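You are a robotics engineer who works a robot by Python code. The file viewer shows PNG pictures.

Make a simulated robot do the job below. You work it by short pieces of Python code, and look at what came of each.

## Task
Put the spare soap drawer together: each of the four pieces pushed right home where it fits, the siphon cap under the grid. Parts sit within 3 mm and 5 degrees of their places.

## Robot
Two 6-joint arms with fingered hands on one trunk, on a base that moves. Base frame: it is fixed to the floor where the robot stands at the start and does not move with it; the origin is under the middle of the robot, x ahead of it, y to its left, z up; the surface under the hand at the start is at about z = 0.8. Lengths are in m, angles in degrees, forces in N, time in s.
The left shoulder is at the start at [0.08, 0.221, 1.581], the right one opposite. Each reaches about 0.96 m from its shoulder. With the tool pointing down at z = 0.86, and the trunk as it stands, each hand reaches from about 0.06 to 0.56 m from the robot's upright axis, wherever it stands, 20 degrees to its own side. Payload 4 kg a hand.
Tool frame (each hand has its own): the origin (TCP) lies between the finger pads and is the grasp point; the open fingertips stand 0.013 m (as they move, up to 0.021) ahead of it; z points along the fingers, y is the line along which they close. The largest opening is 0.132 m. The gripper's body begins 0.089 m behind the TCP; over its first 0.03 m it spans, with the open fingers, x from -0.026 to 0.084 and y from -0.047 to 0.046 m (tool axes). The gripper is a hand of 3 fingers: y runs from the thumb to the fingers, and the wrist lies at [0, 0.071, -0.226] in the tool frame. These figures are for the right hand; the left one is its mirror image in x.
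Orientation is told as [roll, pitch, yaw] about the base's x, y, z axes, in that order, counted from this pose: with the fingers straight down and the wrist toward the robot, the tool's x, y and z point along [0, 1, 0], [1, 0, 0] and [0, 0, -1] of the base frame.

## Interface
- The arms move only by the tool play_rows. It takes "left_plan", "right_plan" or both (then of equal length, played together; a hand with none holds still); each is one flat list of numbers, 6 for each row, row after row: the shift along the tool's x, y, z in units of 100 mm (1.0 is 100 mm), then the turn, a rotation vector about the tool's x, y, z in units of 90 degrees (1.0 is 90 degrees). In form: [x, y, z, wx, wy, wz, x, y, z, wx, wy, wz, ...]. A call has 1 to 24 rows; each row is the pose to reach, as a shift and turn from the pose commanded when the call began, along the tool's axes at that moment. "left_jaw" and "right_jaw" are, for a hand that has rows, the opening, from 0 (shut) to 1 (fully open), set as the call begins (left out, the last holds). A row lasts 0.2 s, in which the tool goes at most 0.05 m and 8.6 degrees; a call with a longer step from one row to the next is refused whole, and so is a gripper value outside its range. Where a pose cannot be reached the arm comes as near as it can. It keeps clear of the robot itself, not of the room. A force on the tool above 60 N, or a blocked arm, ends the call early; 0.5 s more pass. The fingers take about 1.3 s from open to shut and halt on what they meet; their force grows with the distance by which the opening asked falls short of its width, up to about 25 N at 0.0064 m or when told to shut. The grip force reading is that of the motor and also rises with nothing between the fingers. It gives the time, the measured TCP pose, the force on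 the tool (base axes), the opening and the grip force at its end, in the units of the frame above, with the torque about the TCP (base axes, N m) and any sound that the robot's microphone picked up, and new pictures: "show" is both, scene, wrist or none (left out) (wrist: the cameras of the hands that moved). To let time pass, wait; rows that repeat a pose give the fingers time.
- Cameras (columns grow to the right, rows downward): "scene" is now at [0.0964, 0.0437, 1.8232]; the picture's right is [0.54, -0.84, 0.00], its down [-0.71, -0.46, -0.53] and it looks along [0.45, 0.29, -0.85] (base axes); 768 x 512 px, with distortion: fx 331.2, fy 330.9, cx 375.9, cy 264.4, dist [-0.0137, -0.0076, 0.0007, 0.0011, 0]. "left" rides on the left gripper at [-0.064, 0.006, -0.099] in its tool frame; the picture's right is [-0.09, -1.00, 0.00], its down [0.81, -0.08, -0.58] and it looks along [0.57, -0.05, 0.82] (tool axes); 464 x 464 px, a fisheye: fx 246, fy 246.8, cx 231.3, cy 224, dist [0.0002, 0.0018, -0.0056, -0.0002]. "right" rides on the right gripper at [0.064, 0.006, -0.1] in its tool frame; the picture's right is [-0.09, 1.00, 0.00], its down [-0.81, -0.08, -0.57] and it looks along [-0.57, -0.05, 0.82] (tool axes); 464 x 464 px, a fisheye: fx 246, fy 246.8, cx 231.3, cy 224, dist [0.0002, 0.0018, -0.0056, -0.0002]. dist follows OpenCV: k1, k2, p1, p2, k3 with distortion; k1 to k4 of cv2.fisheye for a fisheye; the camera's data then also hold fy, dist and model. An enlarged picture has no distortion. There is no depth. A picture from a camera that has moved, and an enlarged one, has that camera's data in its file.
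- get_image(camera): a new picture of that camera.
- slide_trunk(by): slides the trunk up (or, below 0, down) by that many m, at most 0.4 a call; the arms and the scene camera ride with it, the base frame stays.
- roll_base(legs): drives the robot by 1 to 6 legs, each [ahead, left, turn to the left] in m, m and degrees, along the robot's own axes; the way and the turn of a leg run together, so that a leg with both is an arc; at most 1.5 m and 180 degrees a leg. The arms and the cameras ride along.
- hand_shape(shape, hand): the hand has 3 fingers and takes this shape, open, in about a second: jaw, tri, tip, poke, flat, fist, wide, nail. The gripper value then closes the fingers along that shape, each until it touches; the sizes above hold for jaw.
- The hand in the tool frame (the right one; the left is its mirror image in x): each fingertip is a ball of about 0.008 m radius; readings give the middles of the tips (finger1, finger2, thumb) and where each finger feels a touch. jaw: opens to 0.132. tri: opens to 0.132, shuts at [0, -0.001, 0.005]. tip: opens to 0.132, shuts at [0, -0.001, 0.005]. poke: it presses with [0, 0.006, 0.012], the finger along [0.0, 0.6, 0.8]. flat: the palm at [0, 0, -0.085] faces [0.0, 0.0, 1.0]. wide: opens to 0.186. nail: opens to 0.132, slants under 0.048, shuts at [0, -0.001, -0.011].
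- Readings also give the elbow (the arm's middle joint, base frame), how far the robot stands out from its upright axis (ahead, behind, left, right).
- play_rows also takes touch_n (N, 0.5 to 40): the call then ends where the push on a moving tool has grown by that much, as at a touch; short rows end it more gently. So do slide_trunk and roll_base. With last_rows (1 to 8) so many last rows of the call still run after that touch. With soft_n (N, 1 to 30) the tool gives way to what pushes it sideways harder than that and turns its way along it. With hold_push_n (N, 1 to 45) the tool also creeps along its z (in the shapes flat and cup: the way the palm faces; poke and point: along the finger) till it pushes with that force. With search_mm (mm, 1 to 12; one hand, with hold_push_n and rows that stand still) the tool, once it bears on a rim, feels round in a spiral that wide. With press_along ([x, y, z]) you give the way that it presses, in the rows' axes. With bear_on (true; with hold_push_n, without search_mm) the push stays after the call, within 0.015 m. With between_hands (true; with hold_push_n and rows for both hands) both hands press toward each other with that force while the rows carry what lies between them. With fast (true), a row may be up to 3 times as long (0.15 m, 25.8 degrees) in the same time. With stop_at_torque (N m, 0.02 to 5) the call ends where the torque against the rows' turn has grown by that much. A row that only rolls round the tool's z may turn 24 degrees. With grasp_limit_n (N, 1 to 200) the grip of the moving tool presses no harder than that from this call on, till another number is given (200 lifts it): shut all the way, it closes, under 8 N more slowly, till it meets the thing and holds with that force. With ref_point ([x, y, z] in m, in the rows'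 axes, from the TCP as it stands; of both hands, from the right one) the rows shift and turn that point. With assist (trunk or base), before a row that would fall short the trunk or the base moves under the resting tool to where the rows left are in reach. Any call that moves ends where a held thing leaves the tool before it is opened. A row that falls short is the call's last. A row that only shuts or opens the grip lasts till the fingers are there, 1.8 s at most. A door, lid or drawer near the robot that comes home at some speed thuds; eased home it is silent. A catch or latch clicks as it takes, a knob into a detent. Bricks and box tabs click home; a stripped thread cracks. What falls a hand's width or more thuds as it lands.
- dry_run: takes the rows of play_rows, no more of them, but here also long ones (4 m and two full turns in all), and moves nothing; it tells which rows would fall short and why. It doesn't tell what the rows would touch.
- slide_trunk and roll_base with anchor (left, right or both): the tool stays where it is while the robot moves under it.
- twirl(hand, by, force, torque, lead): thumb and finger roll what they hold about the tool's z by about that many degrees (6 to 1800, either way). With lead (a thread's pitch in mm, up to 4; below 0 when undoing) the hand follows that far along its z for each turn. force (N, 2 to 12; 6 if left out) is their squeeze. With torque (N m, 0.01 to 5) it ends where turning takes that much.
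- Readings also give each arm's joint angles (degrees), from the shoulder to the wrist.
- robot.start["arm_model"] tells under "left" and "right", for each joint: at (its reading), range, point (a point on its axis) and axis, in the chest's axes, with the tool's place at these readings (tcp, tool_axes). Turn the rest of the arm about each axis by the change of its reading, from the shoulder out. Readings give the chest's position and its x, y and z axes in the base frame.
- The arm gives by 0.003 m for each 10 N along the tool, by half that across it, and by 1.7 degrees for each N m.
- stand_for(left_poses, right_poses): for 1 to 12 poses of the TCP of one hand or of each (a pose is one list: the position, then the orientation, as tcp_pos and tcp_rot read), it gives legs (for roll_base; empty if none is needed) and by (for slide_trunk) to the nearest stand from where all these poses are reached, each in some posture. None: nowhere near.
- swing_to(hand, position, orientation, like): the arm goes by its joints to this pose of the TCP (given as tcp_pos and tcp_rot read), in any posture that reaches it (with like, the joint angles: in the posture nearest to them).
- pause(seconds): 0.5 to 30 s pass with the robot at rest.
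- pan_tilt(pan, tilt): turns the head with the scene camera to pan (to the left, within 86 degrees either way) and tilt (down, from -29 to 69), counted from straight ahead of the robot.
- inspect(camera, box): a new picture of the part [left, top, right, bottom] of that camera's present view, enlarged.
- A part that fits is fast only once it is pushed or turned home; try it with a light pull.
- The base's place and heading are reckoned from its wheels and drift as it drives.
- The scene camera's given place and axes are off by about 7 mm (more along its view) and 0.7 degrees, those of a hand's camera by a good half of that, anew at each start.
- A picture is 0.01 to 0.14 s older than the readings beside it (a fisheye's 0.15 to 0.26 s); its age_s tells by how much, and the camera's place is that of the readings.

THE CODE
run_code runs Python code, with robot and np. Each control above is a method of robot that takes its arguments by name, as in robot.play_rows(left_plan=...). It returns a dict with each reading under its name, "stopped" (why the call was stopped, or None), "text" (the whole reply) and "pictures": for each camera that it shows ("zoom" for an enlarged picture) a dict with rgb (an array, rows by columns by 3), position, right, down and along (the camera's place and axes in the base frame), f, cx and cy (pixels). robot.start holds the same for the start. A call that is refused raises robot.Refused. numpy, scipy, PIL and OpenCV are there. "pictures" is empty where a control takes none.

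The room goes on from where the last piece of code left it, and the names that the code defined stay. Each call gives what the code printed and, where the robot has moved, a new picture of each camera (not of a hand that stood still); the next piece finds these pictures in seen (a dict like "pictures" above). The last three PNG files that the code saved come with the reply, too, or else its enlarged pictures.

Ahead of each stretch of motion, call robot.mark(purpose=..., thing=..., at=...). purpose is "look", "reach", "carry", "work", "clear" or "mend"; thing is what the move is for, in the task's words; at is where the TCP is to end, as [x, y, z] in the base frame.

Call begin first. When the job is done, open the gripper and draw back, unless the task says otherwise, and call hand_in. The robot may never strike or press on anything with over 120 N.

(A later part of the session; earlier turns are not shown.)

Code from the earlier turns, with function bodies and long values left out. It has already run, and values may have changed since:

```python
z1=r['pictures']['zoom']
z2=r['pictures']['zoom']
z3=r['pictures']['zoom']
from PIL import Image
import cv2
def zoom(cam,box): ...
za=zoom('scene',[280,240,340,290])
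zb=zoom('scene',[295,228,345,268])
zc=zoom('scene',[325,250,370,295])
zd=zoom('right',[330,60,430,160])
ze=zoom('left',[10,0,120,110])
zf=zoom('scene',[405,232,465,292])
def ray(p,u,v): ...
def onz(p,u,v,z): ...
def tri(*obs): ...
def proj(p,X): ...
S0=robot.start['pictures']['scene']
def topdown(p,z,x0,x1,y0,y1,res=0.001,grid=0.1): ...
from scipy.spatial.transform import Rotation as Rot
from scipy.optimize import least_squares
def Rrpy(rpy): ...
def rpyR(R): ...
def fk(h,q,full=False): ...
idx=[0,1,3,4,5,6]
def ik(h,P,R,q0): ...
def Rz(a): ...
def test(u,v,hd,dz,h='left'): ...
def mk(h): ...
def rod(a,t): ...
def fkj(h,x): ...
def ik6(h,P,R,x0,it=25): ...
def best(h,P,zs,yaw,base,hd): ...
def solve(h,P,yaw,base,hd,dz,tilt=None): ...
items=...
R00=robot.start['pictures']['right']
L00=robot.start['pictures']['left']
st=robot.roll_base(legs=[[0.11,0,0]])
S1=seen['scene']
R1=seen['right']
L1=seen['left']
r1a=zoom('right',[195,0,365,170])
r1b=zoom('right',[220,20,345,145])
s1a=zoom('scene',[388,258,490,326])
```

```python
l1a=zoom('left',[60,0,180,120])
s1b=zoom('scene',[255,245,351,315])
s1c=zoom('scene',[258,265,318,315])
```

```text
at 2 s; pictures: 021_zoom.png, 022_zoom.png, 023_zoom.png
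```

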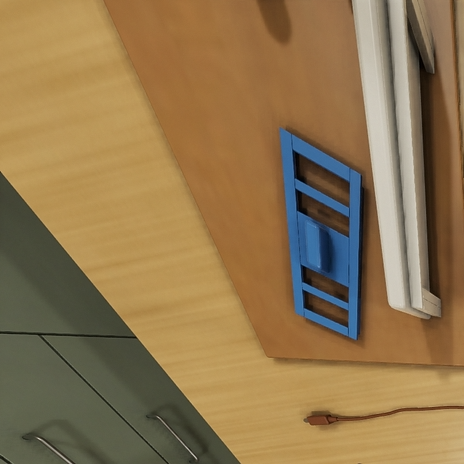

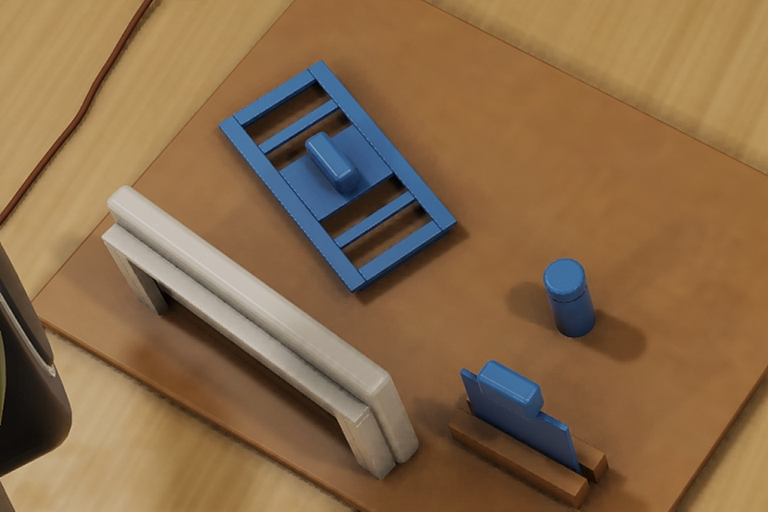

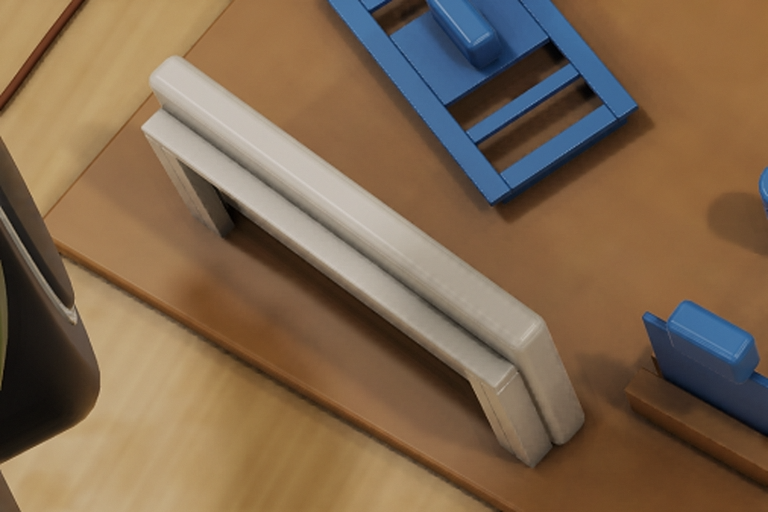

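```python
def vert(p,u,v,xy):
    o,d=ray(p,u,v); t=np.dot(np.array(xy[:2])-o[:2],d[:2])/np.dot(d[:2],d[:2]); return o+t*d
print('grid A',tri((zb,133,167),(s1b,219,125),(ze,296,388),(l1a,356,339)))
print('grid B',tri((zb,302,62),(s1b,321,61),(ze,216,355),(l1a,296,313)))
print('grid C',tri((zb,538,324),(s1b,457,222),(ze,149,122),(l1a,280,128)))
print('grid D',tri((zb,367,436),(s1b,354,291),(l1a,361,173)))
print('board far-left',tri((z1,296,50),(ze,194,410),(l1a,267,357)))
for zb_ in (0.785,0.79,0.795):
    b=onz(s1c,533,467,zb_); t=vert(s1c,501,388,b); print(zb_,b,t,onz(s1c,141,128,t[2]))
    b=onz(s1c,586,424,zb_); t=vert(s1c,545,318,b); print(zb_,b,t,onz(s1c,177,55,t[2]),onz(s1c,150,80,t[2]),onz(s1c,520,345,t[2]))
print('pipe',tri((r1b,275,301),(zd,236,232)),tri((r1b,275,301),(zd,236,232),(s1a,505,258)))
print('rear near',tri((r1a,135,452),(zd,36,436)),tri((r1a,135,452),(zd,36,436),(s1a,601,472)))
print('rear far',tri((r1a,307,403),(zd,314,358)))
print('cross far',tri((r1b,363,64),(z3,247,231)),tri((r1b,363,64),(z3,247,231),(s1a,392,142)))
print('cross mid',tri((r1b,192,135),(zd,216,58)),tri((r1b,192,135),(zd,216,58),(s1a,358,248)))
```

```text
grid A (array([0.5618, 0.685 , 0.8012]), [4.0, 2.5, 1.1, 5.4])
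grid B (array([0.6203, 0.6672, 0.801 ]), [3.6, 1.8, 1.0, 4.6])
grid C (array([0.5803, 0.548 , 0.8051]), [3.5, 2.3, 1.2, 4.6])
grid D (array([0.5221, 0.5651, 0.8075]), [3.7, 2.9, 6.6])
board far-left (array([0.6834, 0.7133, 0.7872]), [2.5, 1.7, 4.0])
0.785 [0.4615 0.5025 0.785 ] [0.4624 0.502  0.845 ] [0.4718 0.6642 0.845 ]
0.785 [0.4833 0.4975 0.785 ] [0.4839 0.4971 0.8637] [0.494  0.6615 0.8637] [0.4819 0.6624 0.8637] [0.4723 0.4977 0.8637]
0.79 [0.4602 0.5003 0.79  ] [0.4612 0.4998 0.8497] [0.4706 0.6612 0.8497]
0.79 [0.4819 0.4953 0.79  ] [0.4826 0.4949 0.8683] [0.4926 0.6585 0.8683] [0.4806 0.6594 0.8683] [0.471  0.4955 0.8683]
0.795 [0.459  0.4981 0.795 ] [0.4599 0.4976 0.8544] [0.4693 0.6582 0.8544]
0.795 [0.4806 0.4931 0.795 ] [0.4812 0.4927 0.8729] [0.4912 0.6555 0.8729] [0.4793 0.6565 0.8729] [0.4697 0.4933 0.8729]
pipe (array([0.7659, 0.1087, 0.8516]), [0.8, 0.8]) (array([0.7753, 0.1026, 0.8345]), [5.4, 6.3, 9.8])
rear near (array([0.6916, 0.031 , 0.8651]), [0.6, 0.6]) (array([0.6972, 0.021 , 0.8471]), [5.2, 4.7, 6.1])
rear far (array([0.8086, 0.0569, 0.8692]), [1.5, 1.5])
cross far (array([0.78  , 0.1734, 0.8702]), [0.6, 0.6]) (array([0.7751, 0.1668, 0.879 ]), [4.4, 6.1, 10.0])
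cross mid (array([0.7253, 0.162 , 0.869 ]), [0.8, 0.8]) (array([0.7237, 0.1563, 0.8739]), [4.3, 6.1, 10.2])
at 2 s; pictures: none, as the robot has not moved
```

```python
from scipy.spatial.transform import Slerp
from scipy.interpolate import PchipInterpolator
def pose(h,s=None):
    s=s or st; return np.array(s[h+'_tcp_pos'],float),Rrpy(s[h+'_tcp_rot'])
def path(h,wps,n=None,vmax=0.04,wmax=8.0,start=None):
    # wps: list of [x,y,z,roll,pitch,yaw] (yaw unwrapped); smooth curve with ease in/out
    s0=np.r_[st[h+'_tcp_pos'],st[h+'_tcp_rot']] if start is None else np.array(start,float)
    W=np.array([s0]+[list(w) for w in wps],float)
    W[0,5]+=360*np.round((W[1,5]-W[0,5])/360)
    d=np.maximum(np.linalg.norm(np.diff(W[:,:3],axis=0),axis=1)/vmax,np.linalg.norm(np.diff(W[:,3:],axis=0),axis=1)/wmax)+1e-6
    t=np.r_[0,np.cumsum(d)]; f=PchipInterpolator(t,W)
    if n is None: n=int(np.ceil(t[-1]*1.12+1.5))
    w=np.ones(n)
    if n>=4: w[0]=0.5;w[-1]=0.4
    if n>=8: w[1]=0.9;w[-2]=0.8
    return f(np.cumsum(w)/w.sum()*t[-1])
def rows(h,PS):
    P0,Rr=pose(h); out=[]
    for p in PS:
        out+=list(Rr.T@(p[:3]-P0)*10)+list(Rot.from_matrix(Rr.T@Rrpy(p[3:])).as_rotvec(degrees=True)/90)
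    return [round(float(x),5) for x in out]
def check(h,PS,dz=0,q0=None,show=True):
    C=np.array(st['chest position'])+[0,0,dz]; CA=np.array(st['chest axes']).T
    x=np.array(st[h+'_joint angles'],float)[idx] if q0 is None else q0
    off=np.array([0,0,0.004])
    for p in PS:
        x,e,m=ik6(h,CA.T@(p[:3]-C)+off,CA.T@Rrpy(p[3:]),x)
        if show: print(np.round(p,3),np.round(x),round(e,3),round(m))
    return x
PL=path('left',[[0.45,0.60,1.0,0,0,-3]],n=12); PR=path('right',[[0.72,-0.05,1.02,0,0,-80]],n=12)
check('left',PL);check('right',PR)
print(robot.dry_run(left_plan=rows('left',PL),right_plan=rows('right',PR))['text'])
```

```text
[ 0.369  0.735  1.045 -0.095  0.    -0.237] [  64.   31.   64.  -38. -111.  -73.] 0.0 4
[ 0.376  0.723  1.041 -0.087  0.    -0.483] [  63.   30.   66.  -38. -111.  -73.] 0.0 4
[ 0.384  0.709  1.037 -0.077  0.    -0.757] [  61.   28.   68.  -38. -112.  -72.] 0.0 3
[ 0.392  0.696  1.032 -0.068  0.    -1.03 ] [  60.   27.   69.  -38. -113.  -71.] 0.0 2
[ 0.4    0.683  1.028 -0.058  0.    -1.304] [  59.   25.   71.  -37. -114.  -70.] 0.0 1
[ 0.408  0.669  1.023 -0.049  0.    -1.577] [  57.   24.   72.  -37. -115.  -69.] 0.0 0
[ 0.416  0.656  1.019 -0.04   0.    -1.851] [  55.   23.   73.  -37. -115.  -68.] 0.0 0
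[ 0.424  0.643  1.014 -0.03   0.    -2.125] [  54.   22.   74.  -36. -116.  -66.] 0.0 -1
[ 0.432  0.629  1.01  -0.021  0.    -2.398] [  52.   21.   75.  -36. -116.  -65.] 0.0 -1
[ 0.44   0.616  1.005 -0.011  0.    -2.672] [  51.   20.   75.  -35. -117.  -63.] 0.0 -2
[ 0.447  0.605  1.002 -0.004  0.    -2.891] [  49.   19.   76.  -35. -117.  -62.] 0.0 -2
[ 0.45  0.6   1.    0.    0.   -3.  ] [  49.   19.   76.  -35. -118.  -62.] 0.0 -3
[ 0.676  0.059  1.018 -0.191  0.095 -3.869] [ -26.   45.   35.   21. -115.   33.] 0.0 0
[  0.68    0.049   1.018  -0.174   0.087 -10.653] [ -25.   43.   38.   24. -114.   39.] 0.0 1
[  0.684   0.038   1.018  -0.155   0.077 -18.191] [ -23.   42.   42.   27. -113.   45.] 0.0 2
[  0.688   0.027   1.019  -0.136   0.068 -25.728] [ -21.   40.   45.   30. -112.   51.] 0.0 3
[  0.693   0.017   1.019  -0.117   0.058 -33.266] [ -19.   38.   48.   33. -110.   57.] 0.0 5
[  0.697   0.006   1.019  -0.098   0.049 -40.804] [ -18.   36.   51.   35. -108.   63.] 0.0 7
[  0.702  -0.005   1.019  -0.079   0.04  -48.342] [ -16.   34.   54.   37. -105.   69.] 0.0 10
[  0.706  -0.016   1.019  -0.06    0.03  -55.879] [ -15.   33.   57.   38. -102.   75.] 0.0 13
[  0.71   -0.026   1.02   -0.042   0.021 -63.417] [-13.  31.  60.  39. -99.  80.] 0.0 16
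[  0.715  -0.037   1.02   -0.023   0.011 -70.955] [-12.  30.  62.  40. -96.  86.] 0.0 19
[  0.718  -0.046   1.02   -0.008   0.004 -76.985] [-11.  29.  64.  40. -93.  90.] 0.0 22
[  0.72  -0.05   1.02   0.     0.   -80.  ] [-11.  28.  65.  40. -92.  92.] 0.0 23
left hand would fall short: row 9, 10, 11, 12 (row 9: joint 5 at its end (1 is at the shoulder); short by 0.009 m and 0.0 degrees; no clear posture reaches the last pose from here; it does with the base 0.1 m ahead and 0.0 to the left; it does with the tool turned by [15.0, -1.0, 0.0] degrees about the base axes; with assist the robot looks for a place from which the rows are in reach)
left fingertips at the last pose, as now bent (base frame): [[0.523, 0.582, 0.996], [0.524, 0.606, 0.996], [0.375, 0.602, 0.997]]
right fingertips at the last pose, as now bent (base frame): [[0.744, -0.122, 1.015], [0.72, -0.126, 1.015], [0.706, 0.023, 1.017]]
at 2 s; pictures: scene
```

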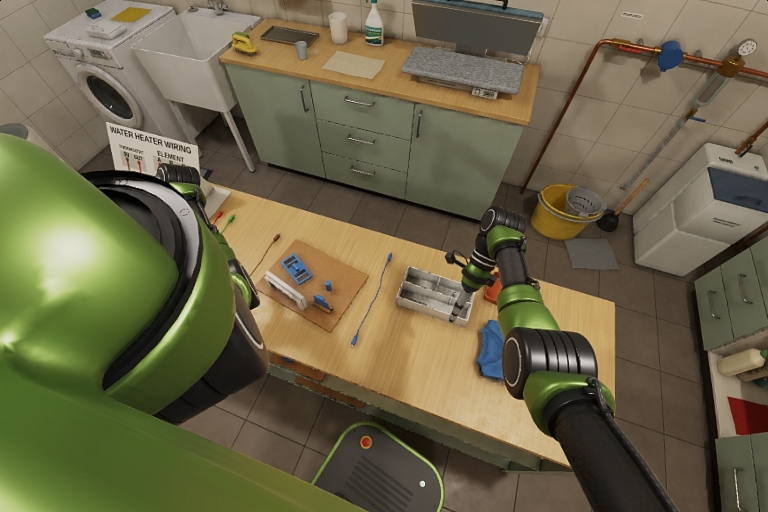

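```python
LOG=[]
def go(L=None,R=None,dry=True,**kw):
    global st
    a={}
    if L is not None: a['left_plan']=rows('left',L)
    if R is not None: a['right_plan']=rows('right',R)
    if dry:
        t=robot.dry_run(**a)['text']
        if 'fall short' in t and 'would fall short' in t: print(t); raise RuntimeError('short')
    st=robot.play_rows(**a,**kw); LOG.append(st)
    print({k:st[k] for k in st if k in('stopped','time_s','left_tcp_pos','left_tcp_rot','left_wrist_force','left_moment','left_finger_gap','left_gripper_force','left_joint angles') or (R is not None and k in('right_tcp_pos','right_tcp_rot','right_joint angles'))})
    extra=[l for l in st['text'].split('\n') if not any(l.startswith(p) for p in('time_s','left_tcp','right_','left_wrist_force','left_moment','left_finger_gap','left_gripper','left_shape','left_joint','left_elbow','trunk tr','robot x','stands','chest','head'))]
    print(extra)
    return st
PL=path('left',[[0.455,0.625,0.975,0,0,-3]],n=12); PR=path('right',[[0.72,-0.05,1.02,0,0,-80]],n=12)
robot.mark(purpose='reach',thing='drawer front',at=[0.483,0.58,0.865])
go(PL,PR)
st2=st
l2a=zoom('left',[110,0,330,220]); r2a=zoom('right',[0,60,220,280])
```

```text
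{'stopped': None, 'time_s': 5.9, 'left_tcp_pos': [0.456, 0.624, 0.975], 'left_tcp_rot': [-0.3, 0.1, -2.8], 'left_wrist_force': [-0.1, 0.0, 0.3], 'left_moment': [0.01, -0.02, 0.02], 'left_finger_gap': 0.1317, 'left_gripper_force': 0.1, 'left_joint angles': [50.3, 22.4, 0.0, 66.3, -33.4, -111.8, -59.3], 'right_tcp_pos': [0.7197, -0.0502, 1.0187], 'right_tcp_rot': [-0.2, 0.4, -80.2], 'right_joint angles': [-10.4, 26.9, 0.0, 66.5, 40.3, -92.2, 92.5]}
['left_fingertips: [[-0.0115, 0.074, 0.0053], [0.0123, 0.0736, 0.0045], [0.0, -0.0751, 0.0038]]', "left joints allow a turn about the tool's z of: [110.0, 0.0]", "right joints allow a turn about the tool's z of: [70.0, -50.0]"]
at 6 s; pictures: scene, right, left, 028_zoom.png, 029_zoom.png
```

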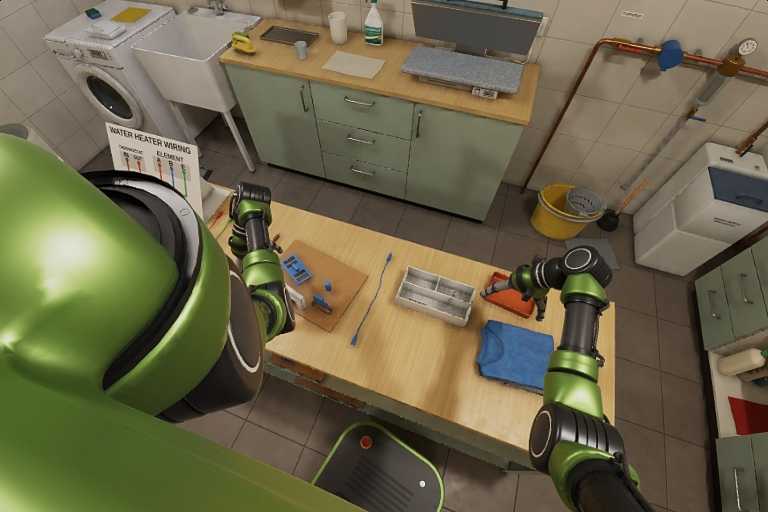

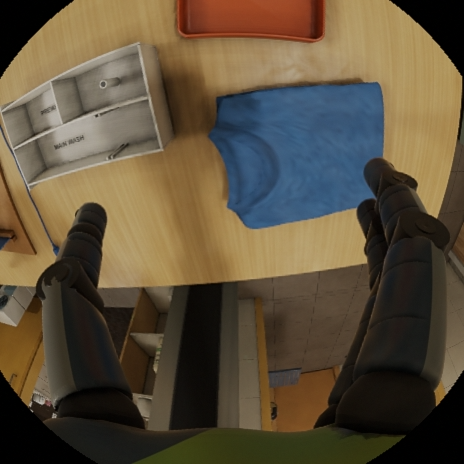

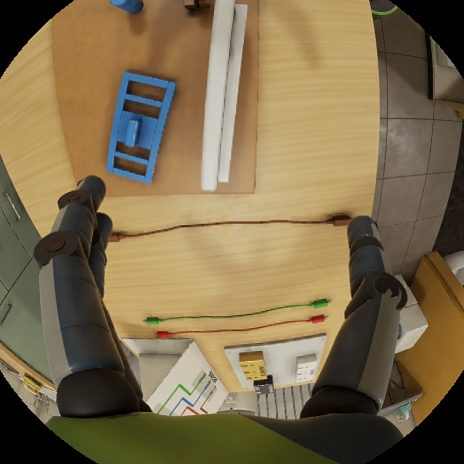

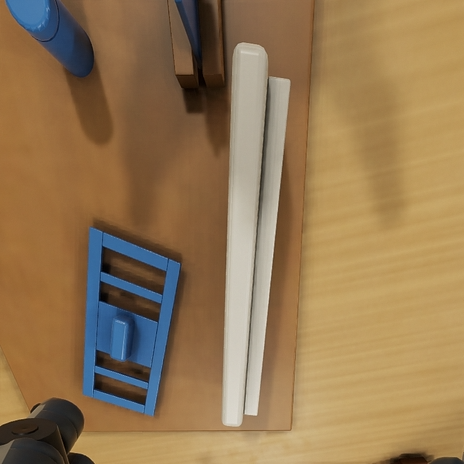

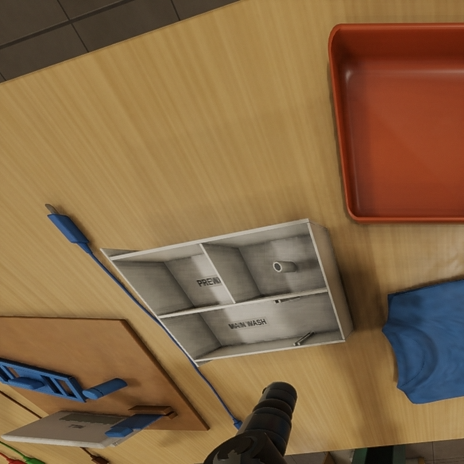

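```python
S2=seen['scene'];R2=seen['right'];L2=seen['left']
s2a=zoom('scene',[388,260,484,330]); r2b=zoom('right',[60,40,180,160]); l2b=zoom('left',[100,65,260,200])
```

```text
at 6 s; pictures: 031_zoom.png, 032_zoom.png, 033_zoom.png
```

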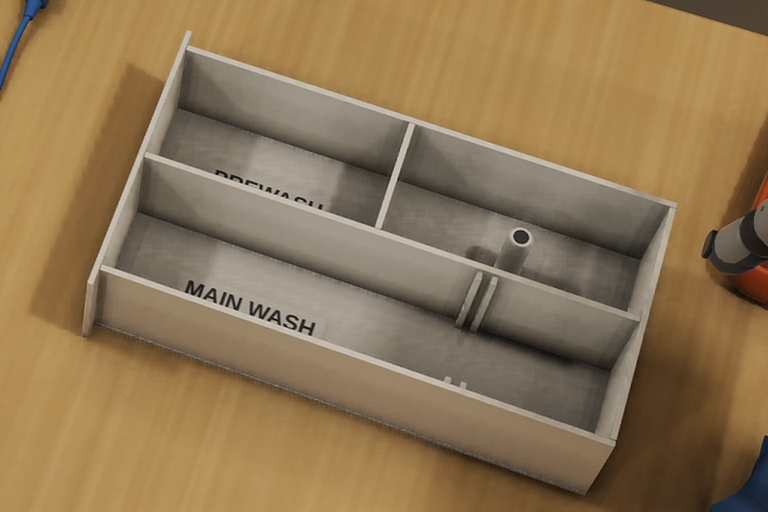

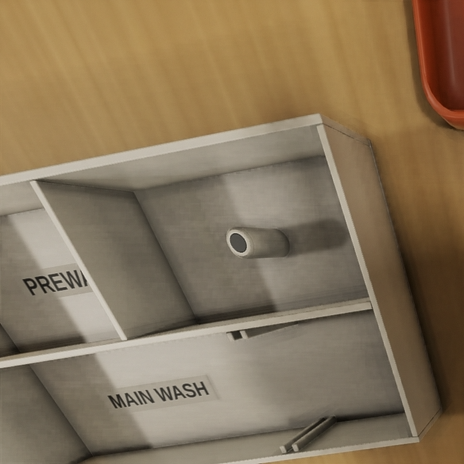

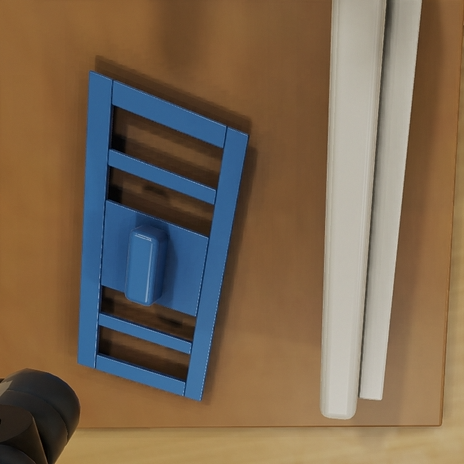

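```python
CAL={'scene':np.zeros(6),'left':np.zeros(6),'right':np.zeros(6),'b0':np.zeros(3)}
def tag(p,cam,stand=1): p['cam']=cam;p['stand']=stand;return p
for p in (S0,z1,z2,za,zb,zc,zf): tag(p,'scene',0)
for p in (R00,z3,zd): tag(p,'right',0)
for p in (L00,ze): tag(p,'left',0)
for p in (S1,s1a,s1b,s1c,S2,s2a): tag(p,'scene')
for p in (R1,r1a,r1b,R2,r2a,r2b): tag(p,'right')
for p in (L1,l1a,L2,l2a,l2b): tag(p,'left')
def zoom(cam,box): return tag(robot.inspect(camera=cam,box=box)['pictures']['zoom'],cam)
def cal(p,C=None):
    C=C or CAL; c=C[p['cam']]; M=np.array([p['right'],p['down'],p['along']]).T
    U,_,Vt=np.linalg.svd(M); M=U@Vt
    o=np.array(p['position'])+M@c[:3]; M=M@Rot.from_rotvec(c[3:]).as_matrix()
    if p['stand']==0:
        b=C['b0']; Rb=Rz(np.degrees(b[2])); o=Rb@o+[b[0],b[1],0]; M=Rb@M
    q=dict(p); q.update(position=o,right=M[:,0],down=M[:,1],along=M[:,2]); return q
OBS={
'gA':[(zb,133,167),(s1b,219,125),(ze,296,388),(l1a,356,339),(l2b,202,401)],
'gB':[(zb,302,62),(s1b,321,61),(ze,216,355),(l1a,296,313),(l2b,78,365)],
'gC':[(zb,538,324),(s1b,457,222),(ze,149,122),(l1a,280,128),(l2b,89,71)],
'gD':[(zb,367,436),(s1b,354,291),(l1a,361,173),(l2b,249,134)],
'bNL':[(za,32,256),(ze,449,421),(l2b,441,425)],
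'bFL':[(z1,296,50),(ze,194,410),(l1a,267,357)],
'fL':[(l2b,383,400),(s1c,141,128),(za,144,146)],
'fR':[(l2a,291,79),(s1c,501,388),(za,496,386)],
'dRN':[(s2a,616,445),(r1a,135,452),(zd,36,436),(r2b,418,443),(s1a,601,472)],
'dRF':[(s2a,677,205),(r1a,307,403),(zd,314,358),(r2b,320,114)],
'pipe':[(s2a,521,237),(r1b,275,301),(zd,236,232),(r2b,238,242),(s1a,505,258)],
'cF':[(s2a,411,124),(r1b,363,64),(z3,247,231),(r2b,33,181)],
'cM':[(s2a,379,228),(r1b,192,135),(zd,216,58),(r2b,124,339)],
'pN':[(zf,199,355),(z3,46,42),(s2a,89,281)],
'pF':[(zf,303,87),(s2a,190,31),(r2a,101,249)],
}
LEVEL=[['gA','gB','gC','gD'],['bNL','bFL'],['fL','fR'],['dRN','dRF','cF','cM','pN','pF']]
PT={}
def BA(verbose=True):
    names=list(OBS)
    X0=np.concatenate([PT.get(n,tri(*[(cal(p),u,v) for p,u,v in OBS[n]])[0]) for n in names])
    sig=np.r_[[.004,.004,.006],[.008]*3,[.0025,.0025,.0035],[.0045]*3,[.0025,.0025,.0035],[.0045]*3,.002,.002,.002]
    def un(x): return {'scene':x[:6],'left':x[6:12],'right':x[12:18],'b0':x[18:21]},dict(zip(names,x[21:].reshape(-1,3)))
    def f(x,rep=False):
        C,P=un(x); r=[x[:21]/sig]; cache={}
        for n in names:
            rr=[]
            for p,u,v in OBS[n]:
                if id(p) not in cache: cache[id(p)]=cal(p,C)
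                q=cache[id(p)]; dist=np.linalg.norm(P[n]-q['position'])
                e=(proj(q,P[n])[0]-[u,v]); s=np.hypot(1.0,p['f']*0.0012)
                r.append(e/s); rr.append(np.round(e/p['f']*dist*1000,1).tolist())
            if rep: print(n,P[n],rr)
        for g in LEVEL:
            z=np.array([P[n][2] for n in g]); r.append((z-z.mean())/0.0003)
        return np.concatenate(r)
    s=least_squares(f,np.r_[CAL['scene'],CAL['left'],CAL['right'],CAL['b0'],X0],loss='soft_l1',f_scale=2,x_scale=0.003)
    C,P=un(s.x); CAL.update(C); PT.update(P)
    if verbose:
        f(s.x,True)
        for k in C: print(k,C[k][:3]*1000,np.degrees(C[k][3:]))
        cov=np.linalg.inv(s.jac.T@s.jac); sd=np.sqrt(np.diag(cov))[21:].reshape(-1,3)*1000
        print({n:np.round(x,1).tolist() for n,x in zip(names,sd)})
BA()
```

```text
gA [0.5482 0.6823 0.818 ] [[-0.3, 0.6], [-0.2, 0.8], [0.4, 0.6], [0.7, 0.5], [-0.5, -0.4]]
gB [0.6058 0.6659 0.818 ] [[-0.7, 0.1], [-0.2, -0.2], [-0.5, 1.7], [-0.9, 0.2], [0.2, -0.7]]
gC [0.5712 0.55   0.8179] [[0.8, -1.1], [0.4, -1.1], [-0.3, -0.3], [-0.5, -1.6], [0.5, 0.5]]
gD [0.5134 0.5665 0.818 ] [[0.5, 0.1], [-0.3, 0.4], [0.1, 0.0], [-0.1, 0.0]]
bNL [0.4226 0.6952 0.807 ] [[0.3, 0.1], [-1.1, 0.8], [0.3, -0.1]]
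bFL [0.6647 0.7097 0.807 ] [[-0.3, 0.3], [1.5, 0.7], [-2.3, -1.2]]
fL [0.4559 0.6539 0.8693] [[-0.1, -0.0], [-0.2, 0.6], [-0.3, -0.0]]
fR [0.4486 0.4957 0.8693] [[0.1, 0.0], [-0.2, 0.3], [0.6, -0.8]]
dRN [0.6891 0.0234 0.8628] [[-0.8, -0.3], [-1.5, -0.1], [-0.1, 0.0], [0.3, -0.9], [-0.0, -0.1]]
dRF [0.8095 0.0483 0.8627] [[0.2, -0.2], [-0.3, -1.6], [0.2, 0.8], [0.1, 0.0]]
pipe [0.7668 0.1007 0.8447] [[0.1, 0.2], [0.3, -0.2], [0.1, 0.0], [0.1, 0.2], [0.0, 0.5]]
cF [0.7816 0.1667 0.8627] [[0.7, 0.4], [0.1, 0.3], [-0.8, -0.8], [-0.5, 0.2]]
cM [0.7259 0.1551 0.8627] [[-0.4, 0.1], [0.6, -0.2], [-0.1, 0.2], [0.0, 0.7]]
pN [0.6334 0.2496 0.8627] [[-0.3, -1.2], [-0.2, 0.2], [-0.1, -0.2]]
pF [0.7691 0.2767 0.8627] [[0.3, 0.0], [0.1, 0.9], [-0.9, 0.2]]
scene [-1.2223  0.0779  0.0588] [-0.0304 -0.433  -0.4557]
left [-0.0741 -0.2233  0.4252] [ 0.5558  0.0082 -0.4579]
right [1.6798 4.2998 4.4855] [-0.1424 -0.46   -0.0823]
b0 [-1.4167  0.0816 -1.5263] []
{'gA': [2.3, 2.9, 3.4], 'gB': [2.4, 2.9, 3.4], 'gC': [2.2, 2.5, 3.4], 'gD': [2.1, 2.5, 3.4], 'bNL': [2.3, 2.9, 3.4], 'bFL': [3.0, 3.0, 3.4], 'fL': [2.2, 2.9, 3.6], 'fR': [2.0, 2.3, 3.6], 'dRN': [0.7, 0.6, 3.9], 'dRF': [1.1, 0.8, 3.9], 'pipe': [1.0, 0.9, 4.0], 'cF': [1.2, 1.2, 3.9], 'cM': [1.0, 1.1, 3.9], 'pN': [1.2, 1.5, 3.9], 'pF': [1.5, 1.7, 3.9]}
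at 6 s; pictures: none, as the robot has not moved
```

```python
PL=path('left',[[0.472,0.576,0.925,0,0,-2.6]],n=13); PR=path('right',[[0.75,-0.15,1.05,0,0,-160]],n=13)
check('left',PL[-1:]);check('right',PR[3::3])
go(PL,PR,left_jaw=0.5)
st3=st
l3a=zoom('left',[90,20,330,260]); r3a=zoom('right',[140,230,290,380])
```

```text
[ 0.472  0.576  0.925  0.     0.    -2.6  ] [  45.   20.   61.  -30. -108.  -50.] 0.0 7
[   0.729   -0.079    1.028   -0.141    0.283 -103.59 ] [ -8.  23.  74.  37. -82. 111.] 0.0 33
[   0.736   -0.105    1.036   -0.09     0.179 -124.228] [ -7.  21.  79.  31. -74. 129.] 0.0 41
[   0.744   -0.131    1.044   -0.038    0.076 -144.866] [ -6.  19.  83.  20. -67. 149.] 0.0 23
[   0.75   -0.15    1.05    0.      0.   -160.  ] [ -6.  18.  85.  10. -65. 164.] 0.0 8
{'stopped': None, 'time_s': 9.2, 'left_tcp_pos': [0.4713, 0.5745, 0.9271], 'left_tcp_rot': [0.3, 0.1, -2.8], 'left_wrist_force': [-0.6, 0.3, -0.5], 'left_moment': [-0.03, 0.02, 0.04], 'left_finger_gap': 0.0652, 'left_gripper_force': 0.0, 'left_joint angles': [45.3, 19.2, 0.0, 62.7, -30.3, -108.3, -50.6], 'right_tcp_pos': [0.7494, -0.1509, 1.0521], 'right_tcp_rot': [0.2, 0.0, -159.8], 'right_joint angles': [-5.5, 17.8, 0.0, 85.7, 10.3, -64.7, 164.0]}
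['left_fingertips: [[-0.0125, 0.0407, 0.0061], [0.0125, 0.041, 0.0055], [0.0003, -0.0419, 0.0037]]', "left joints allow a turn about the tool's z of: [120.0, -20.0]", "right joints allow a turn about the tool's z of: [0.0, -110.0]"]
at 9 s; pictures: scene, right, left, 036_zoom.png, 037_zoom.png
```

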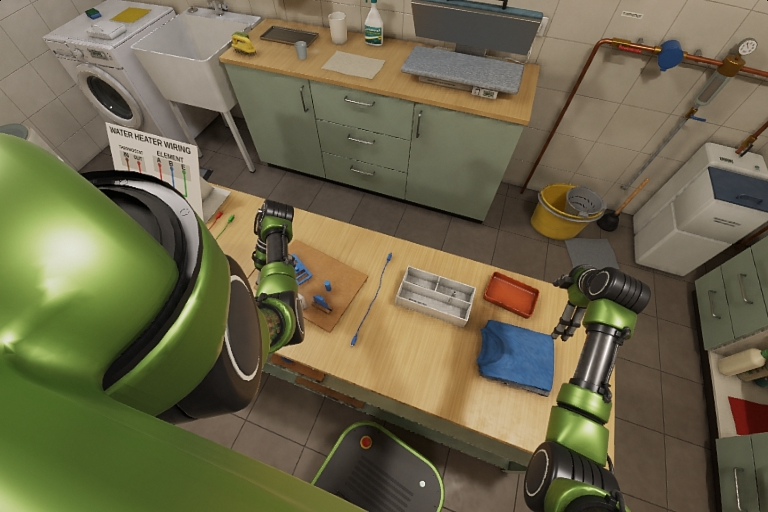

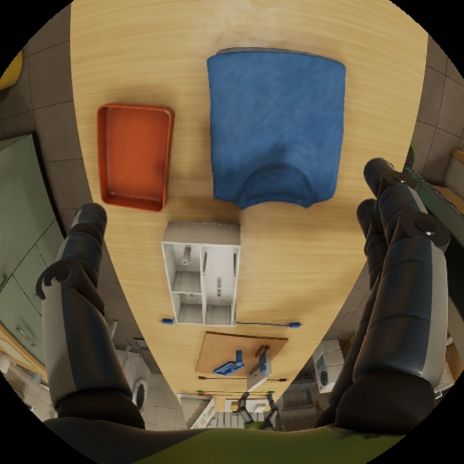

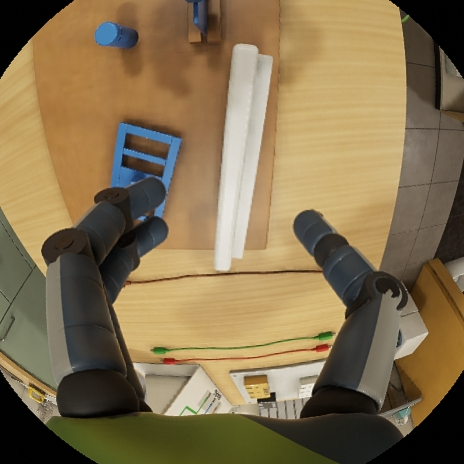

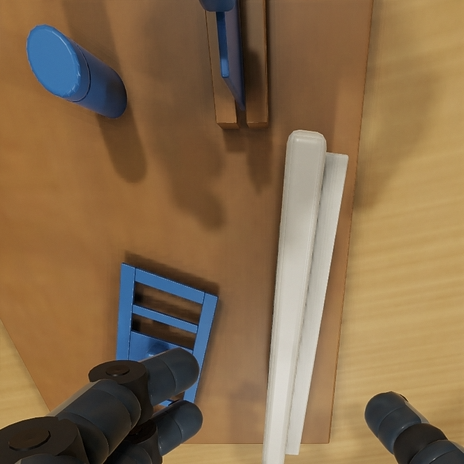

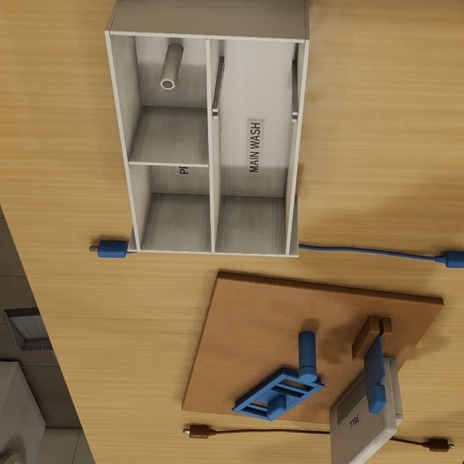

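```python
S3=seen['scene'];R3=seen['right'];L3=seen['left']
tag(S3,'scene');tag(R3,'right');tag(L3,'left')
l3b=zoom('left',[180,0,290,110]); l3c=zoom('left',[195,200,285,290]); r3b=zoom('right',[155,220,255,330])
```

```text
at 9 s; pictures: 039_zoom.png, 040_zoom.png, 041_zoom.png
```

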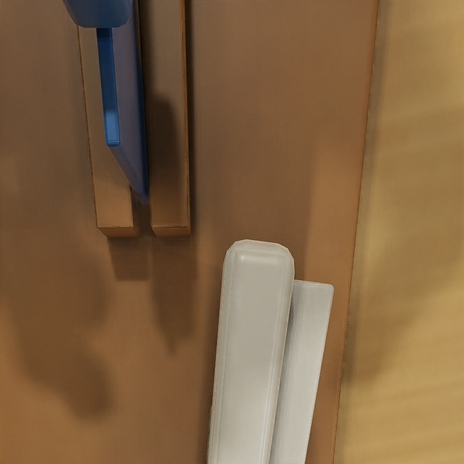

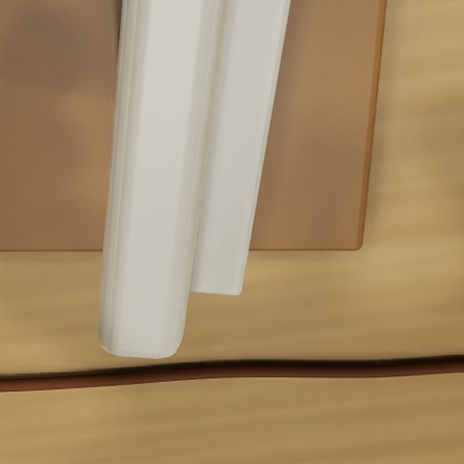

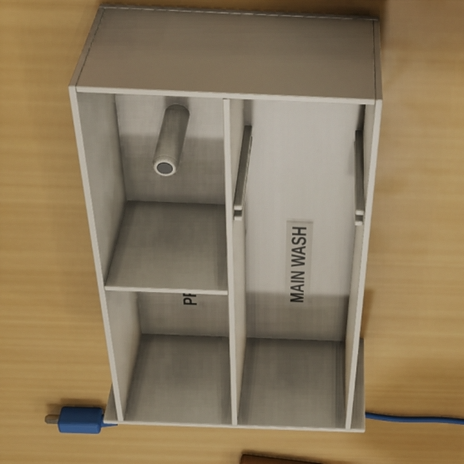

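```python
l3d=zoom('left',[85,10,225,150]); r3c=zoom('right',[205,335,285,400]); r3d=zoom('right',[165,280,245,335])
```

```text
at 9 s; pictures: 042_zoom.png, 043_zoom.png, 044_zoom.png
```

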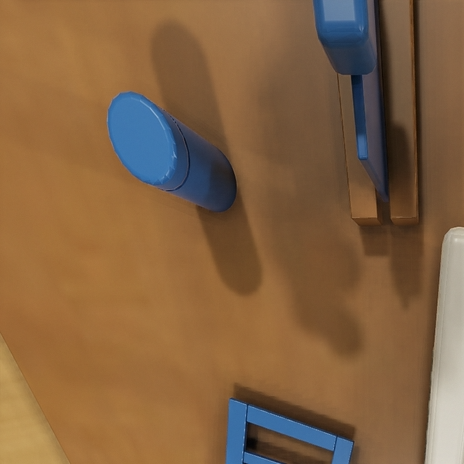

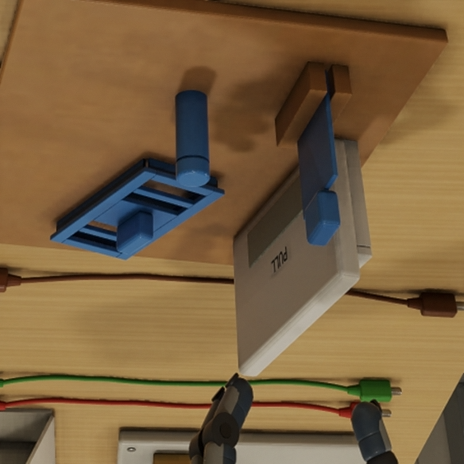

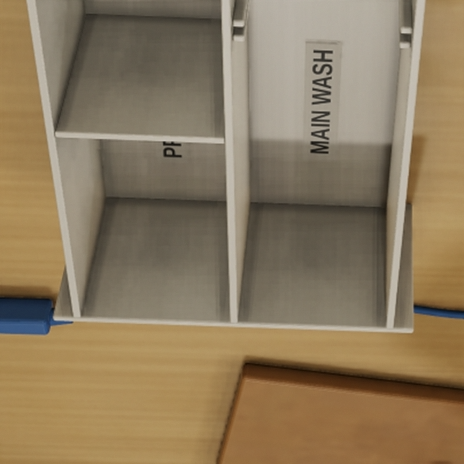

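```python
OBS['fR']+=[(l3b,333,285)];OBS['fL']+=[(l3c,241,295)];OBS['bNL']+=[(l3c,361,249)]
OBS['gC']+=[(l3d,230,398)];OBS['gD']+=[(l3d,354,442),(r3c,225,193)];OBS['gB']+=[(r3c,50,238)];OBS['gA']+=[(r3c,125,259)]
OBS['dRN']+=[(r3b,382,99)];OBS['dRF']+=[(r3b,69,86)];OBS['pipe']+=[(r3b,164,168)];OBS['cF']+=[(r3d,57,134)];OBS['cM']+=[(r3d,224,140)]
OBS['pN']+=[(r3d,413,332)];OBS['pF']+=[(r3d,55,319)]
OBS['cap']=[(l3d,139,136),(r3c,193,179),(s1b,564,274),(zc,378,106)]
OBS['bNR']=[(r3c,447,37),(z1,478,490)]
LEVEL[1].append('bNR')
BA()
print('panel top corners')
for zt in (0.882,0.886,0.89):
    print(zt,onz(cal(l3b),258,252,zt),onz(cal(l3c),141,355,zt),'|',onz(cal(s1c),165,68,zt),onz(cal(s1c),530,328,zt),'|',onz(cal(r3c),347,278,zt),onz(cal(r3c),246,374,zt))
```

```text
gA [0.5473 0.6851 0.8192] [[-0.2, 0.5], [0.0, 1.1], [0.5, 0.8], [0.6, 0.4], [-0.9, -0.1], [1.3, -0.7]]
gB [0.6049 0.6687 0.8191] [[-0.6, 0.0], [0.0, 0.1], [0.1, 1.7], [-1.0, -0.3], [0.1, -0.6], [-0.3, 0.4]]
gC [0.5695 0.5527 0.8189] [[0.2, -0.8], [-0.0, -0.3], [-0.5, -0.7], [-0.2, -3.3], [1.2, 1.6], [-0.7, -0.1]]
gD [0.5118 0.5692 0.8191] [[0.2, 0.2], [-0.6, 1.0], [0.3, -1.3], [0.1, 1.1], [-0.3, -0.7], [-0.2, -0.8]]
bNL [0.4212 0.6981 0.808 ] [[0.3, 0.2], [-1.0, 1.3], [-0.1, 0.5], [0.1, -0.4]]
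bFL [0.6649 0.7129 0.8079] [[0.1, -0.3], [2.4, 0.7], [-2.7, -1.7]]
fL [0.4544 0.6549 0.8719] [[-0.5, 0.2], [0.7, 1.3], [0.6, 0.1], [0.2, 0.0]]
fR [0.4478 0.4989 0.8719] [[-1.1, 2.3], [-0.7, -0.8], [0.2, -2.5], [0.3, -0.5]]
dRN [0.6897 0.0243 0.8609] [[-0.1, 0.2], [-1.5, -0.0], [-0.2, -0.0], [-0.0, -0.9], [0.7, 0.4], [-0.1, 0.1]]
dRF [0.8112 0.0498 0.8608] [[0.5, -0.4], [-0.2, -1.6], [0.2, 0.7], [-0.2, 0.2], [-0.1, -0.4]]
pipe [0.768  0.1026 0.8427] [[0.2, 0.2], [0.4, -0.1], [0.0, -0.0], [-0.2, 0.2], [0.1, 0.5], [0.4, -0.3]]
cF [0.7827 0.1694 0.8608] [[0.3, 0.3], [0.2, 0.4], [-1.3, -0.9], [-0.7, 0.0], [0.1, 0.0]]
cM [0.7266 0.1574 0.8608] [[-0.5, 0.3], [0.9, -0.1], [-0.3, 0.2], [-0.3, 0.4], [0.4, 0.2]]
pN [0.6332 0.2526 0.8608] [[-1.1, -1.2], [0.4, 0.6], [-0.7, 0.2], [0.0, 0.8]]
pF [0.7703 0.2798 0.8608] [[-0.3, -0.4], [-0.0, 0.8], [-0.6, -1.7], [0.5, -0.3]]
cap [0.561  0.476  0.8545] [[0.1, -0.1], [-0.5, -0.1], [-0.3, 0.4], [-0.2, -1.2]]
bNR [0.4388 0.377  0.8078] [[0.4, 0.8], [1.0, -0.6]]
scene [-3.0188 -0.3946 -2.8403] [ 0.0109 -0.4603 -0.4321]
left [ 2.8023 -0.3878 -0.1796] [ 0.0198 -0.2059 -0.7516]
right [1.7297 3.8063 3.1885] [ 0.0117 -0.3477 -0.2834]
b0 [-2.3855  0.0065 -2.1443] []
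{'gA': [2.0, 2.0, 2.6], 'gB': [2.1, 2.0, 2.6], 'gC': [1.8, 1.8, 2.6], 'gD': [1.8, 1.8, 2.6], 'bNL': [2.0, 2.1, 2.6], 'bFL': [2.5, 2.2, 2.6], 'fL': [1.9, 2.0, 2.6], 'fR': [1.7, 1.7, 2.6], 'dRN': [0.5, 0.4, 2.5], 'dRF': [0.6, 0.6, 2.5], 'pipe': [0.6, 0.5, 2.5], 'cF': [0.8, 0.7, 2.5], 'cM': [0.7, 0.6, 2.5], 'pN': [1.0, 0.9, 2.5], 'pF': [1.1, 1.1, 2.5], 'cap': [1.7, 1.6, 2.6], 'bNR': [1.7, 1.9, 2.6]}
panel top corners
0.882 [0.4648 0.4958 0.882 ] [0.4711 0.66   0.882 ] | [0.4733 0.6591 0.882 ] [0.4656 0.4988 0.882 ] | [0.4607 0.5076 0.882 ] [0.4699 0.6693 0.882 ]
0.886 [0.4649 0.4963 0.886 ] [0.4711 0.6559 0.886 ] | [0.4722 0.6565 0.886 ] [0.4645 0.4969 0.886 ] | [0.4652 0.497  0.886 ] [0.4743 0.6562 0.886 ]
0.89 [0.465  0.4967 0.89  ] [0.471  0.6517 0.89  ] | [0.471  0.6539 0.89  ] [0.4634 0.4949 0.89  ] | [0.4697 0.4864 0.89  ] [0.4787 0.6432 0.89  ]
at 9 s; pictures: none, as the robot has not moved
```

```python
def tips(s,h='left'):
    P,R=pose(h,s); return P+np.array(s[h+'_fingertips'])@R.T
def overlay(p,segs=(),pts=(),balls=(),name='ov.png',sc=2,crop=None):
    q=cal(p); im=cv2.resize(np.ascontiguousarray(p['rgb']),None,fx=sc,fy=sc,interpolation=cv2.INTER_CUBIC)
    def px(X): return np.round(((proj(q,X)+0.5)*sc-0.5)*16).astype(np.int32)
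    for s_ in segs:
        col=s_[2] if len(s_)>2 else (255,0,0)
        cv2.polylines(im,[px(np.linspace(s_[0],s_[1],8))],False,col,1,cv2.LINE_AA,4)
    for X in pts: cv2.circle(im,tuple(int(v) for v in px(X)[0]),40,(0,255,0),1,cv2.LINE_AA,4)
    for X,r in balls:
        d=X-q['position'];d/=np.linalg.norm(d);a=np.cross(d,[1,0.3,0.1]);a/=np.linalg.norm(a);b=np.cross(d,a)
        t=np.linspace(0,2*np.pi,40)[:,None]; cv2.polylines(im,[px(X+r*(np.cos(t)*a+np.sin(t)*b))],True,(255,255,0),1,cv2.LINE_AA,4)
    if crop is not None: im=im[crop[1]*sc:crop[3]*sc,crop[0]*sc:crop[2]*sc]
    if name: Image.fromarray(im).save(name)
    return im
l3e=zoom('left',[115,165,215,265]); l3f=zoom('left',[270,185,370,285]); r3e=zoom('right',[230,375,285,415])
B=[(X,0.008) for X in tips(st3)]
a=overlay(l3e,balls=B,name=None,sc=1);b=overlay(l3f,balls=B,name=None,sc=1);c=overlay(r3e,balls=B,name=None,sc=1)
Image.fromarray(np.hstack([a,b,c])).save('ov.png')
```

```text
at 9 s; pictures: ov.png
```

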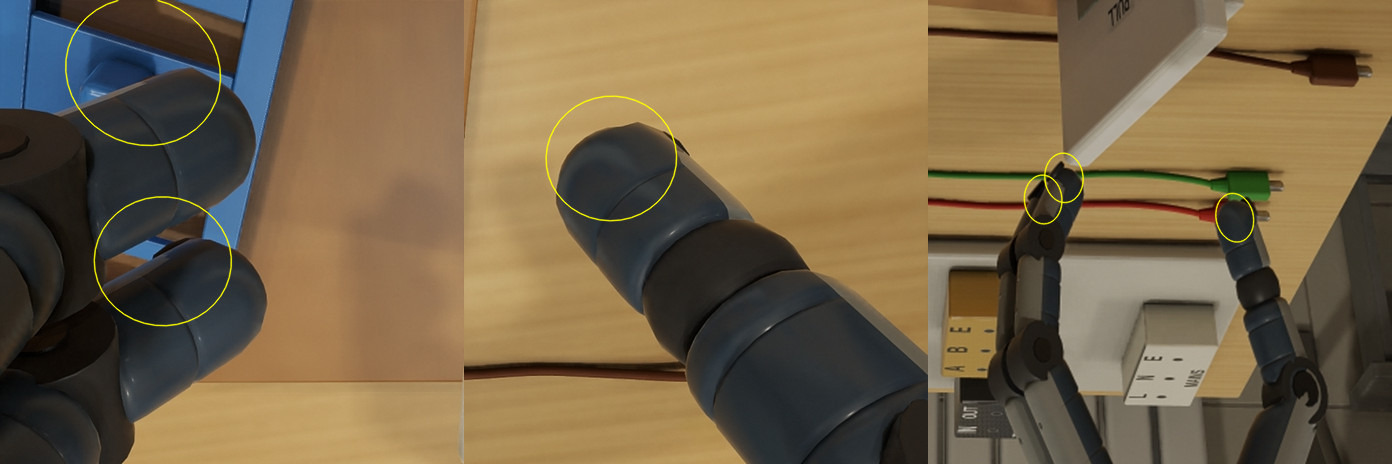

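```python
T3=tips(st3)
FIX=[(l3e,185,138,T3[0],0.001),(l3e,205,300,T3[1],0.001),(l3f,155,188,T3[2],0.001),(r3e,308,216,T3[2],0.0015),(r3e,136,183,T3[0],0.0015)]
def BA(verbose=True):
    names=list(OBS)
    X0=np.concatenate([PT.get(n,tri(*[(cal(p),u,v) for p,u,v in OBS[n]])[0]) for n in names])
    sig=np.r_[[.004,.004,.008],[.008]*3,[.003,.003,.005],[.005]*3,[.003,.003,.005],[.005]*3,.003,.003,.003]
    def un(x): return {'scene':x[:6],'left':x[6:12],'right':x[12:18],'b0':x[18:21]},dict(zip(names,x[21:].reshape(-1,3)))
    def f(x,rep=False):
        C,P=un(x); r=[x[:21]/sig]; cache={}
        def cc(p):
            if id(p) not in cache: cache[id(p)]=cal(p,C)
            return cache[id(p)]
        for n in names:
            rr=[]
            for p,u,v in OBS[n]:
                q=cc(p); dist=np.linalg.norm(P[n]-q['position'])
                e=(proj(q,P[n])[0]-[u,v]); s=np.hypot(1.0,p['f']*(0.0012 if p['cam']=='scene' else 0.002))
                r.append(e/s); rr.append(np.round(e/p['f']*dist*1000,1).tolist())
            if rep: print(n,P[n],rr)
        for p,u,v,X,sd in FIX:
            q=cc(p); e=(proj(q,X)[0]-[u,v])/p['f']*np.dot(X-q['position'],q['along']); r.append(e/sd)
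            if rep: print('fix',np.round(e*1000,1))
        for g in LEVEL:
            z=np.array([P[n][2] for n in g]); r.append((z-z.mean())/0.0003)
        return np.concatenate(r)
    s=least_squares(f,np.r_[CAL['scene'],CAL['left'],CAL['right'],CAL['b0'],X0],loss='soft_l1',f_scale=2,x_scale=0.003)
    C,P=un(s.x); CAL.update(C); PT.update(P)
    if verbose:
        f(s.x,True)
        for k in C: print(k,C[k][:3]*1000,np.degrees(C[k][3:]))
        cov=np.linalg.inv(s.jac.T@s.jac); sd=np.sqrt(np.diag(cov))[21:].reshape(-1,3)*1000
        print({n:np.round(x,1).tolist() for n,x in zip(names,sd)})
BA()
for zt in (0.878,0.882,0.886,0.89):
    print(zt,onz(cal(l3b),258,252,zt),onz(cal(l3c),141,355,zt),'|',onz(cal(s1c),165,68,zt),onz(cal(s1c),530,328,zt),'|',onz(cal(r3c),347,278,zt),onz(cal(r3c),246,374,zt))
```

```text
gA [0.5497 0.6784 0.8207] [[-0.4, 0.3], [-0.2, 1.0], [0.6, 0.7], [0.1, -0.1], [-0.9, -0.1], [1.2, -1.1]]
gB [0.6069 0.6619 0.8206] [[-0.5, -0.2], [0.1, -0.0], [0.3, 1.6], [-1.4, -0.8], [0.3, -0.5], [-0.3, -0.2]]
gC [0.5716 0.5465 0.8205] [[0.8, -0.7], [0.5, -0.1], [-0.1, -0.5], [-0.8, -3.5], [1.3, 1.7], [-0.4, 0.1]]
gD [0.5143 0.5632 0.8206] [[0.5, 0.3], [-0.4, 1.2], [-0.4, -1.2], [0.1, 1.3], [-0.1, -0.4], [0.0, -1.4]]
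bNL [0.4243 0.6915 0.8095] [[-0.3, 0.5], [-1.0, 0.9], [-0.2, 0.2], [0.3, -0.4]]
bFL [0.6663 0.7058 0.8095] [[-0.1, -0.6], [2.9, 0.8], [-2.9, -2.1]]
fL [0.4575 0.6485 0.8734] [[-0.7, 0.0], [0.3, 1.1], [0.4, -0.2], [0.3, 0.1]]
fR [0.4505 0.4931 0.8734] [[-1.3, 2.2], [-0.2, -0.2], [0.8, -2.1], [0.5, -0.6]]
dRN [0.6898 0.0239 0.8618] [[-0.0, 0.4], [-1.4, 0.1], [-0.0, 0.1], [-0.3, -1.3], [0.7, 0.6], [0.1, 0.2]]
dRF [0.8103 0.049  0.8617] [[0.6, -0.3], [-0.3, -1.2], [0.2, 1.0], [-0.3, -0.1], [0.5, -0.4]]
pipe [0.7675 0.1016 0.8436] [[-0.1, 0.3], [0.4, 0.1], [-0.0, 0.0], [-0.4, -0.1], [-0.1, 0.5], [0.8, -0.3]]
cF [0.7821 0.1679 0.8617] [[-0.0, 0.2], [0.1, 0.7], [-1.3, -1.0], [-1.0, -0.3], [0.5, 0.1]]
cM [0.7263 0.1561 0.8617] [[-1.0, 0.3], [0.8, 0.1], [-0.4, 0.2], [-0.7, 0.1], [0.9, 0.3]]
pN [0.6339 0.2508 0.8617] [[-1.7, -1.5], [0.6, 0.8], [-1.3, 0.1], [0.2, 0.9]]
pF [0.77   0.2771 0.8618] [[-0.6, -0.7], [-0.2, 0.8], [0.2, -2.1], [1.0, -0.5]]
cap [0.5629 0.4702 0.8567] [[0.1, -0.0], [-0.1, 0.4], [0.4, 0.5], [0.6, -1.4]]
bNR [0.4413 0.3738 0.8094] [[0.6, 1.0], [0.6, -0.5]]
fix [-0.3 -2.2]
fix [-1.  -0.4]
fix [0.3 0.4]
fix [0.1 1.6]
fix [ 0.4 -1.4]
scene [-1.986   0.947   6.7515] [ 0.0321 -0.3426 -0.3851]
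left [-0.1875 -4.5083 -4.2324] [ 0.1221 -0.1492 -0.5606]
right [2.1006 4.1581 4.3975] [ 0.0309 -0.4138 -0.2634]
b0 [-1.6529  0.3493 -2.5988] []
{'gA': [0.9, 1.3, 1.3], 'gB': [1.0, 1.3, 1.3], 'gC': [0.8, 1.1, 1.3], 'gD': [0.7, 1.1, 1.3], 'bNL': [0.9, 1.3, 1.3], 'bFL': [1.7, 1.5, 1.4], 'fL': [0.7, 1.4, 1.6], 'fR': [0.7, 1.0, 1.6], 'dRN': [0.5, 0.5, 1.5], 'dRF': [0.6, 0.5, 1.5], 'pipe': [0.6, 0.5, 1.7], 'cF': [0.6, 0.7, 1.5], 'cM': [0.5, 0.6, 1.5], 'pN': [0.7, 0.9, 1.5], 'pF': [0.8, 1.1, 1.5], 'cap': [0.8, 1.0, 1.4], 'bNR': [1.3, 1.6, 1.4]}
0.878 [0.4674 0.4895 0.878 ] [0.4743 0.659  0.878 ] | [0.4778 0.6557 0.878 ] [0.4699 0.4963 0.878 ] | [0.4578 0.5164 0.878 ] [0.4673 0.6797 0.878 ]
0.882 [0.4675 0.4899 0.882 ] [0.4743 0.6548 0.882 ] | [0.4766 0.6531 0.882 ] [0.4687 0.4944 0.882 ] | [0.4623 0.5057 0.882 ] [0.4716 0.6666 0.882 ]
0.886 [0.4677 0.4903 0.886 ] [0.4742 0.6507 0.886 ] | [0.4755 0.6506 0.886 ] [0.4676 0.4925 0.886 ] | [0.4668 0.4951 0.886 ] [0.476  0.6536 0.886 ]
0.89 [0.4679 0.4908 0.89  ] [0.4742 0.6465 0.89  ] | [0.4743 0.648  0.89  ] [0.4665 0.4906 0.89  ] | [0.4712 0.4845 0.89  ] [0.4803 0.6406 0.89  ]
at 9 s; pictures: none, as the robot has not moved
```

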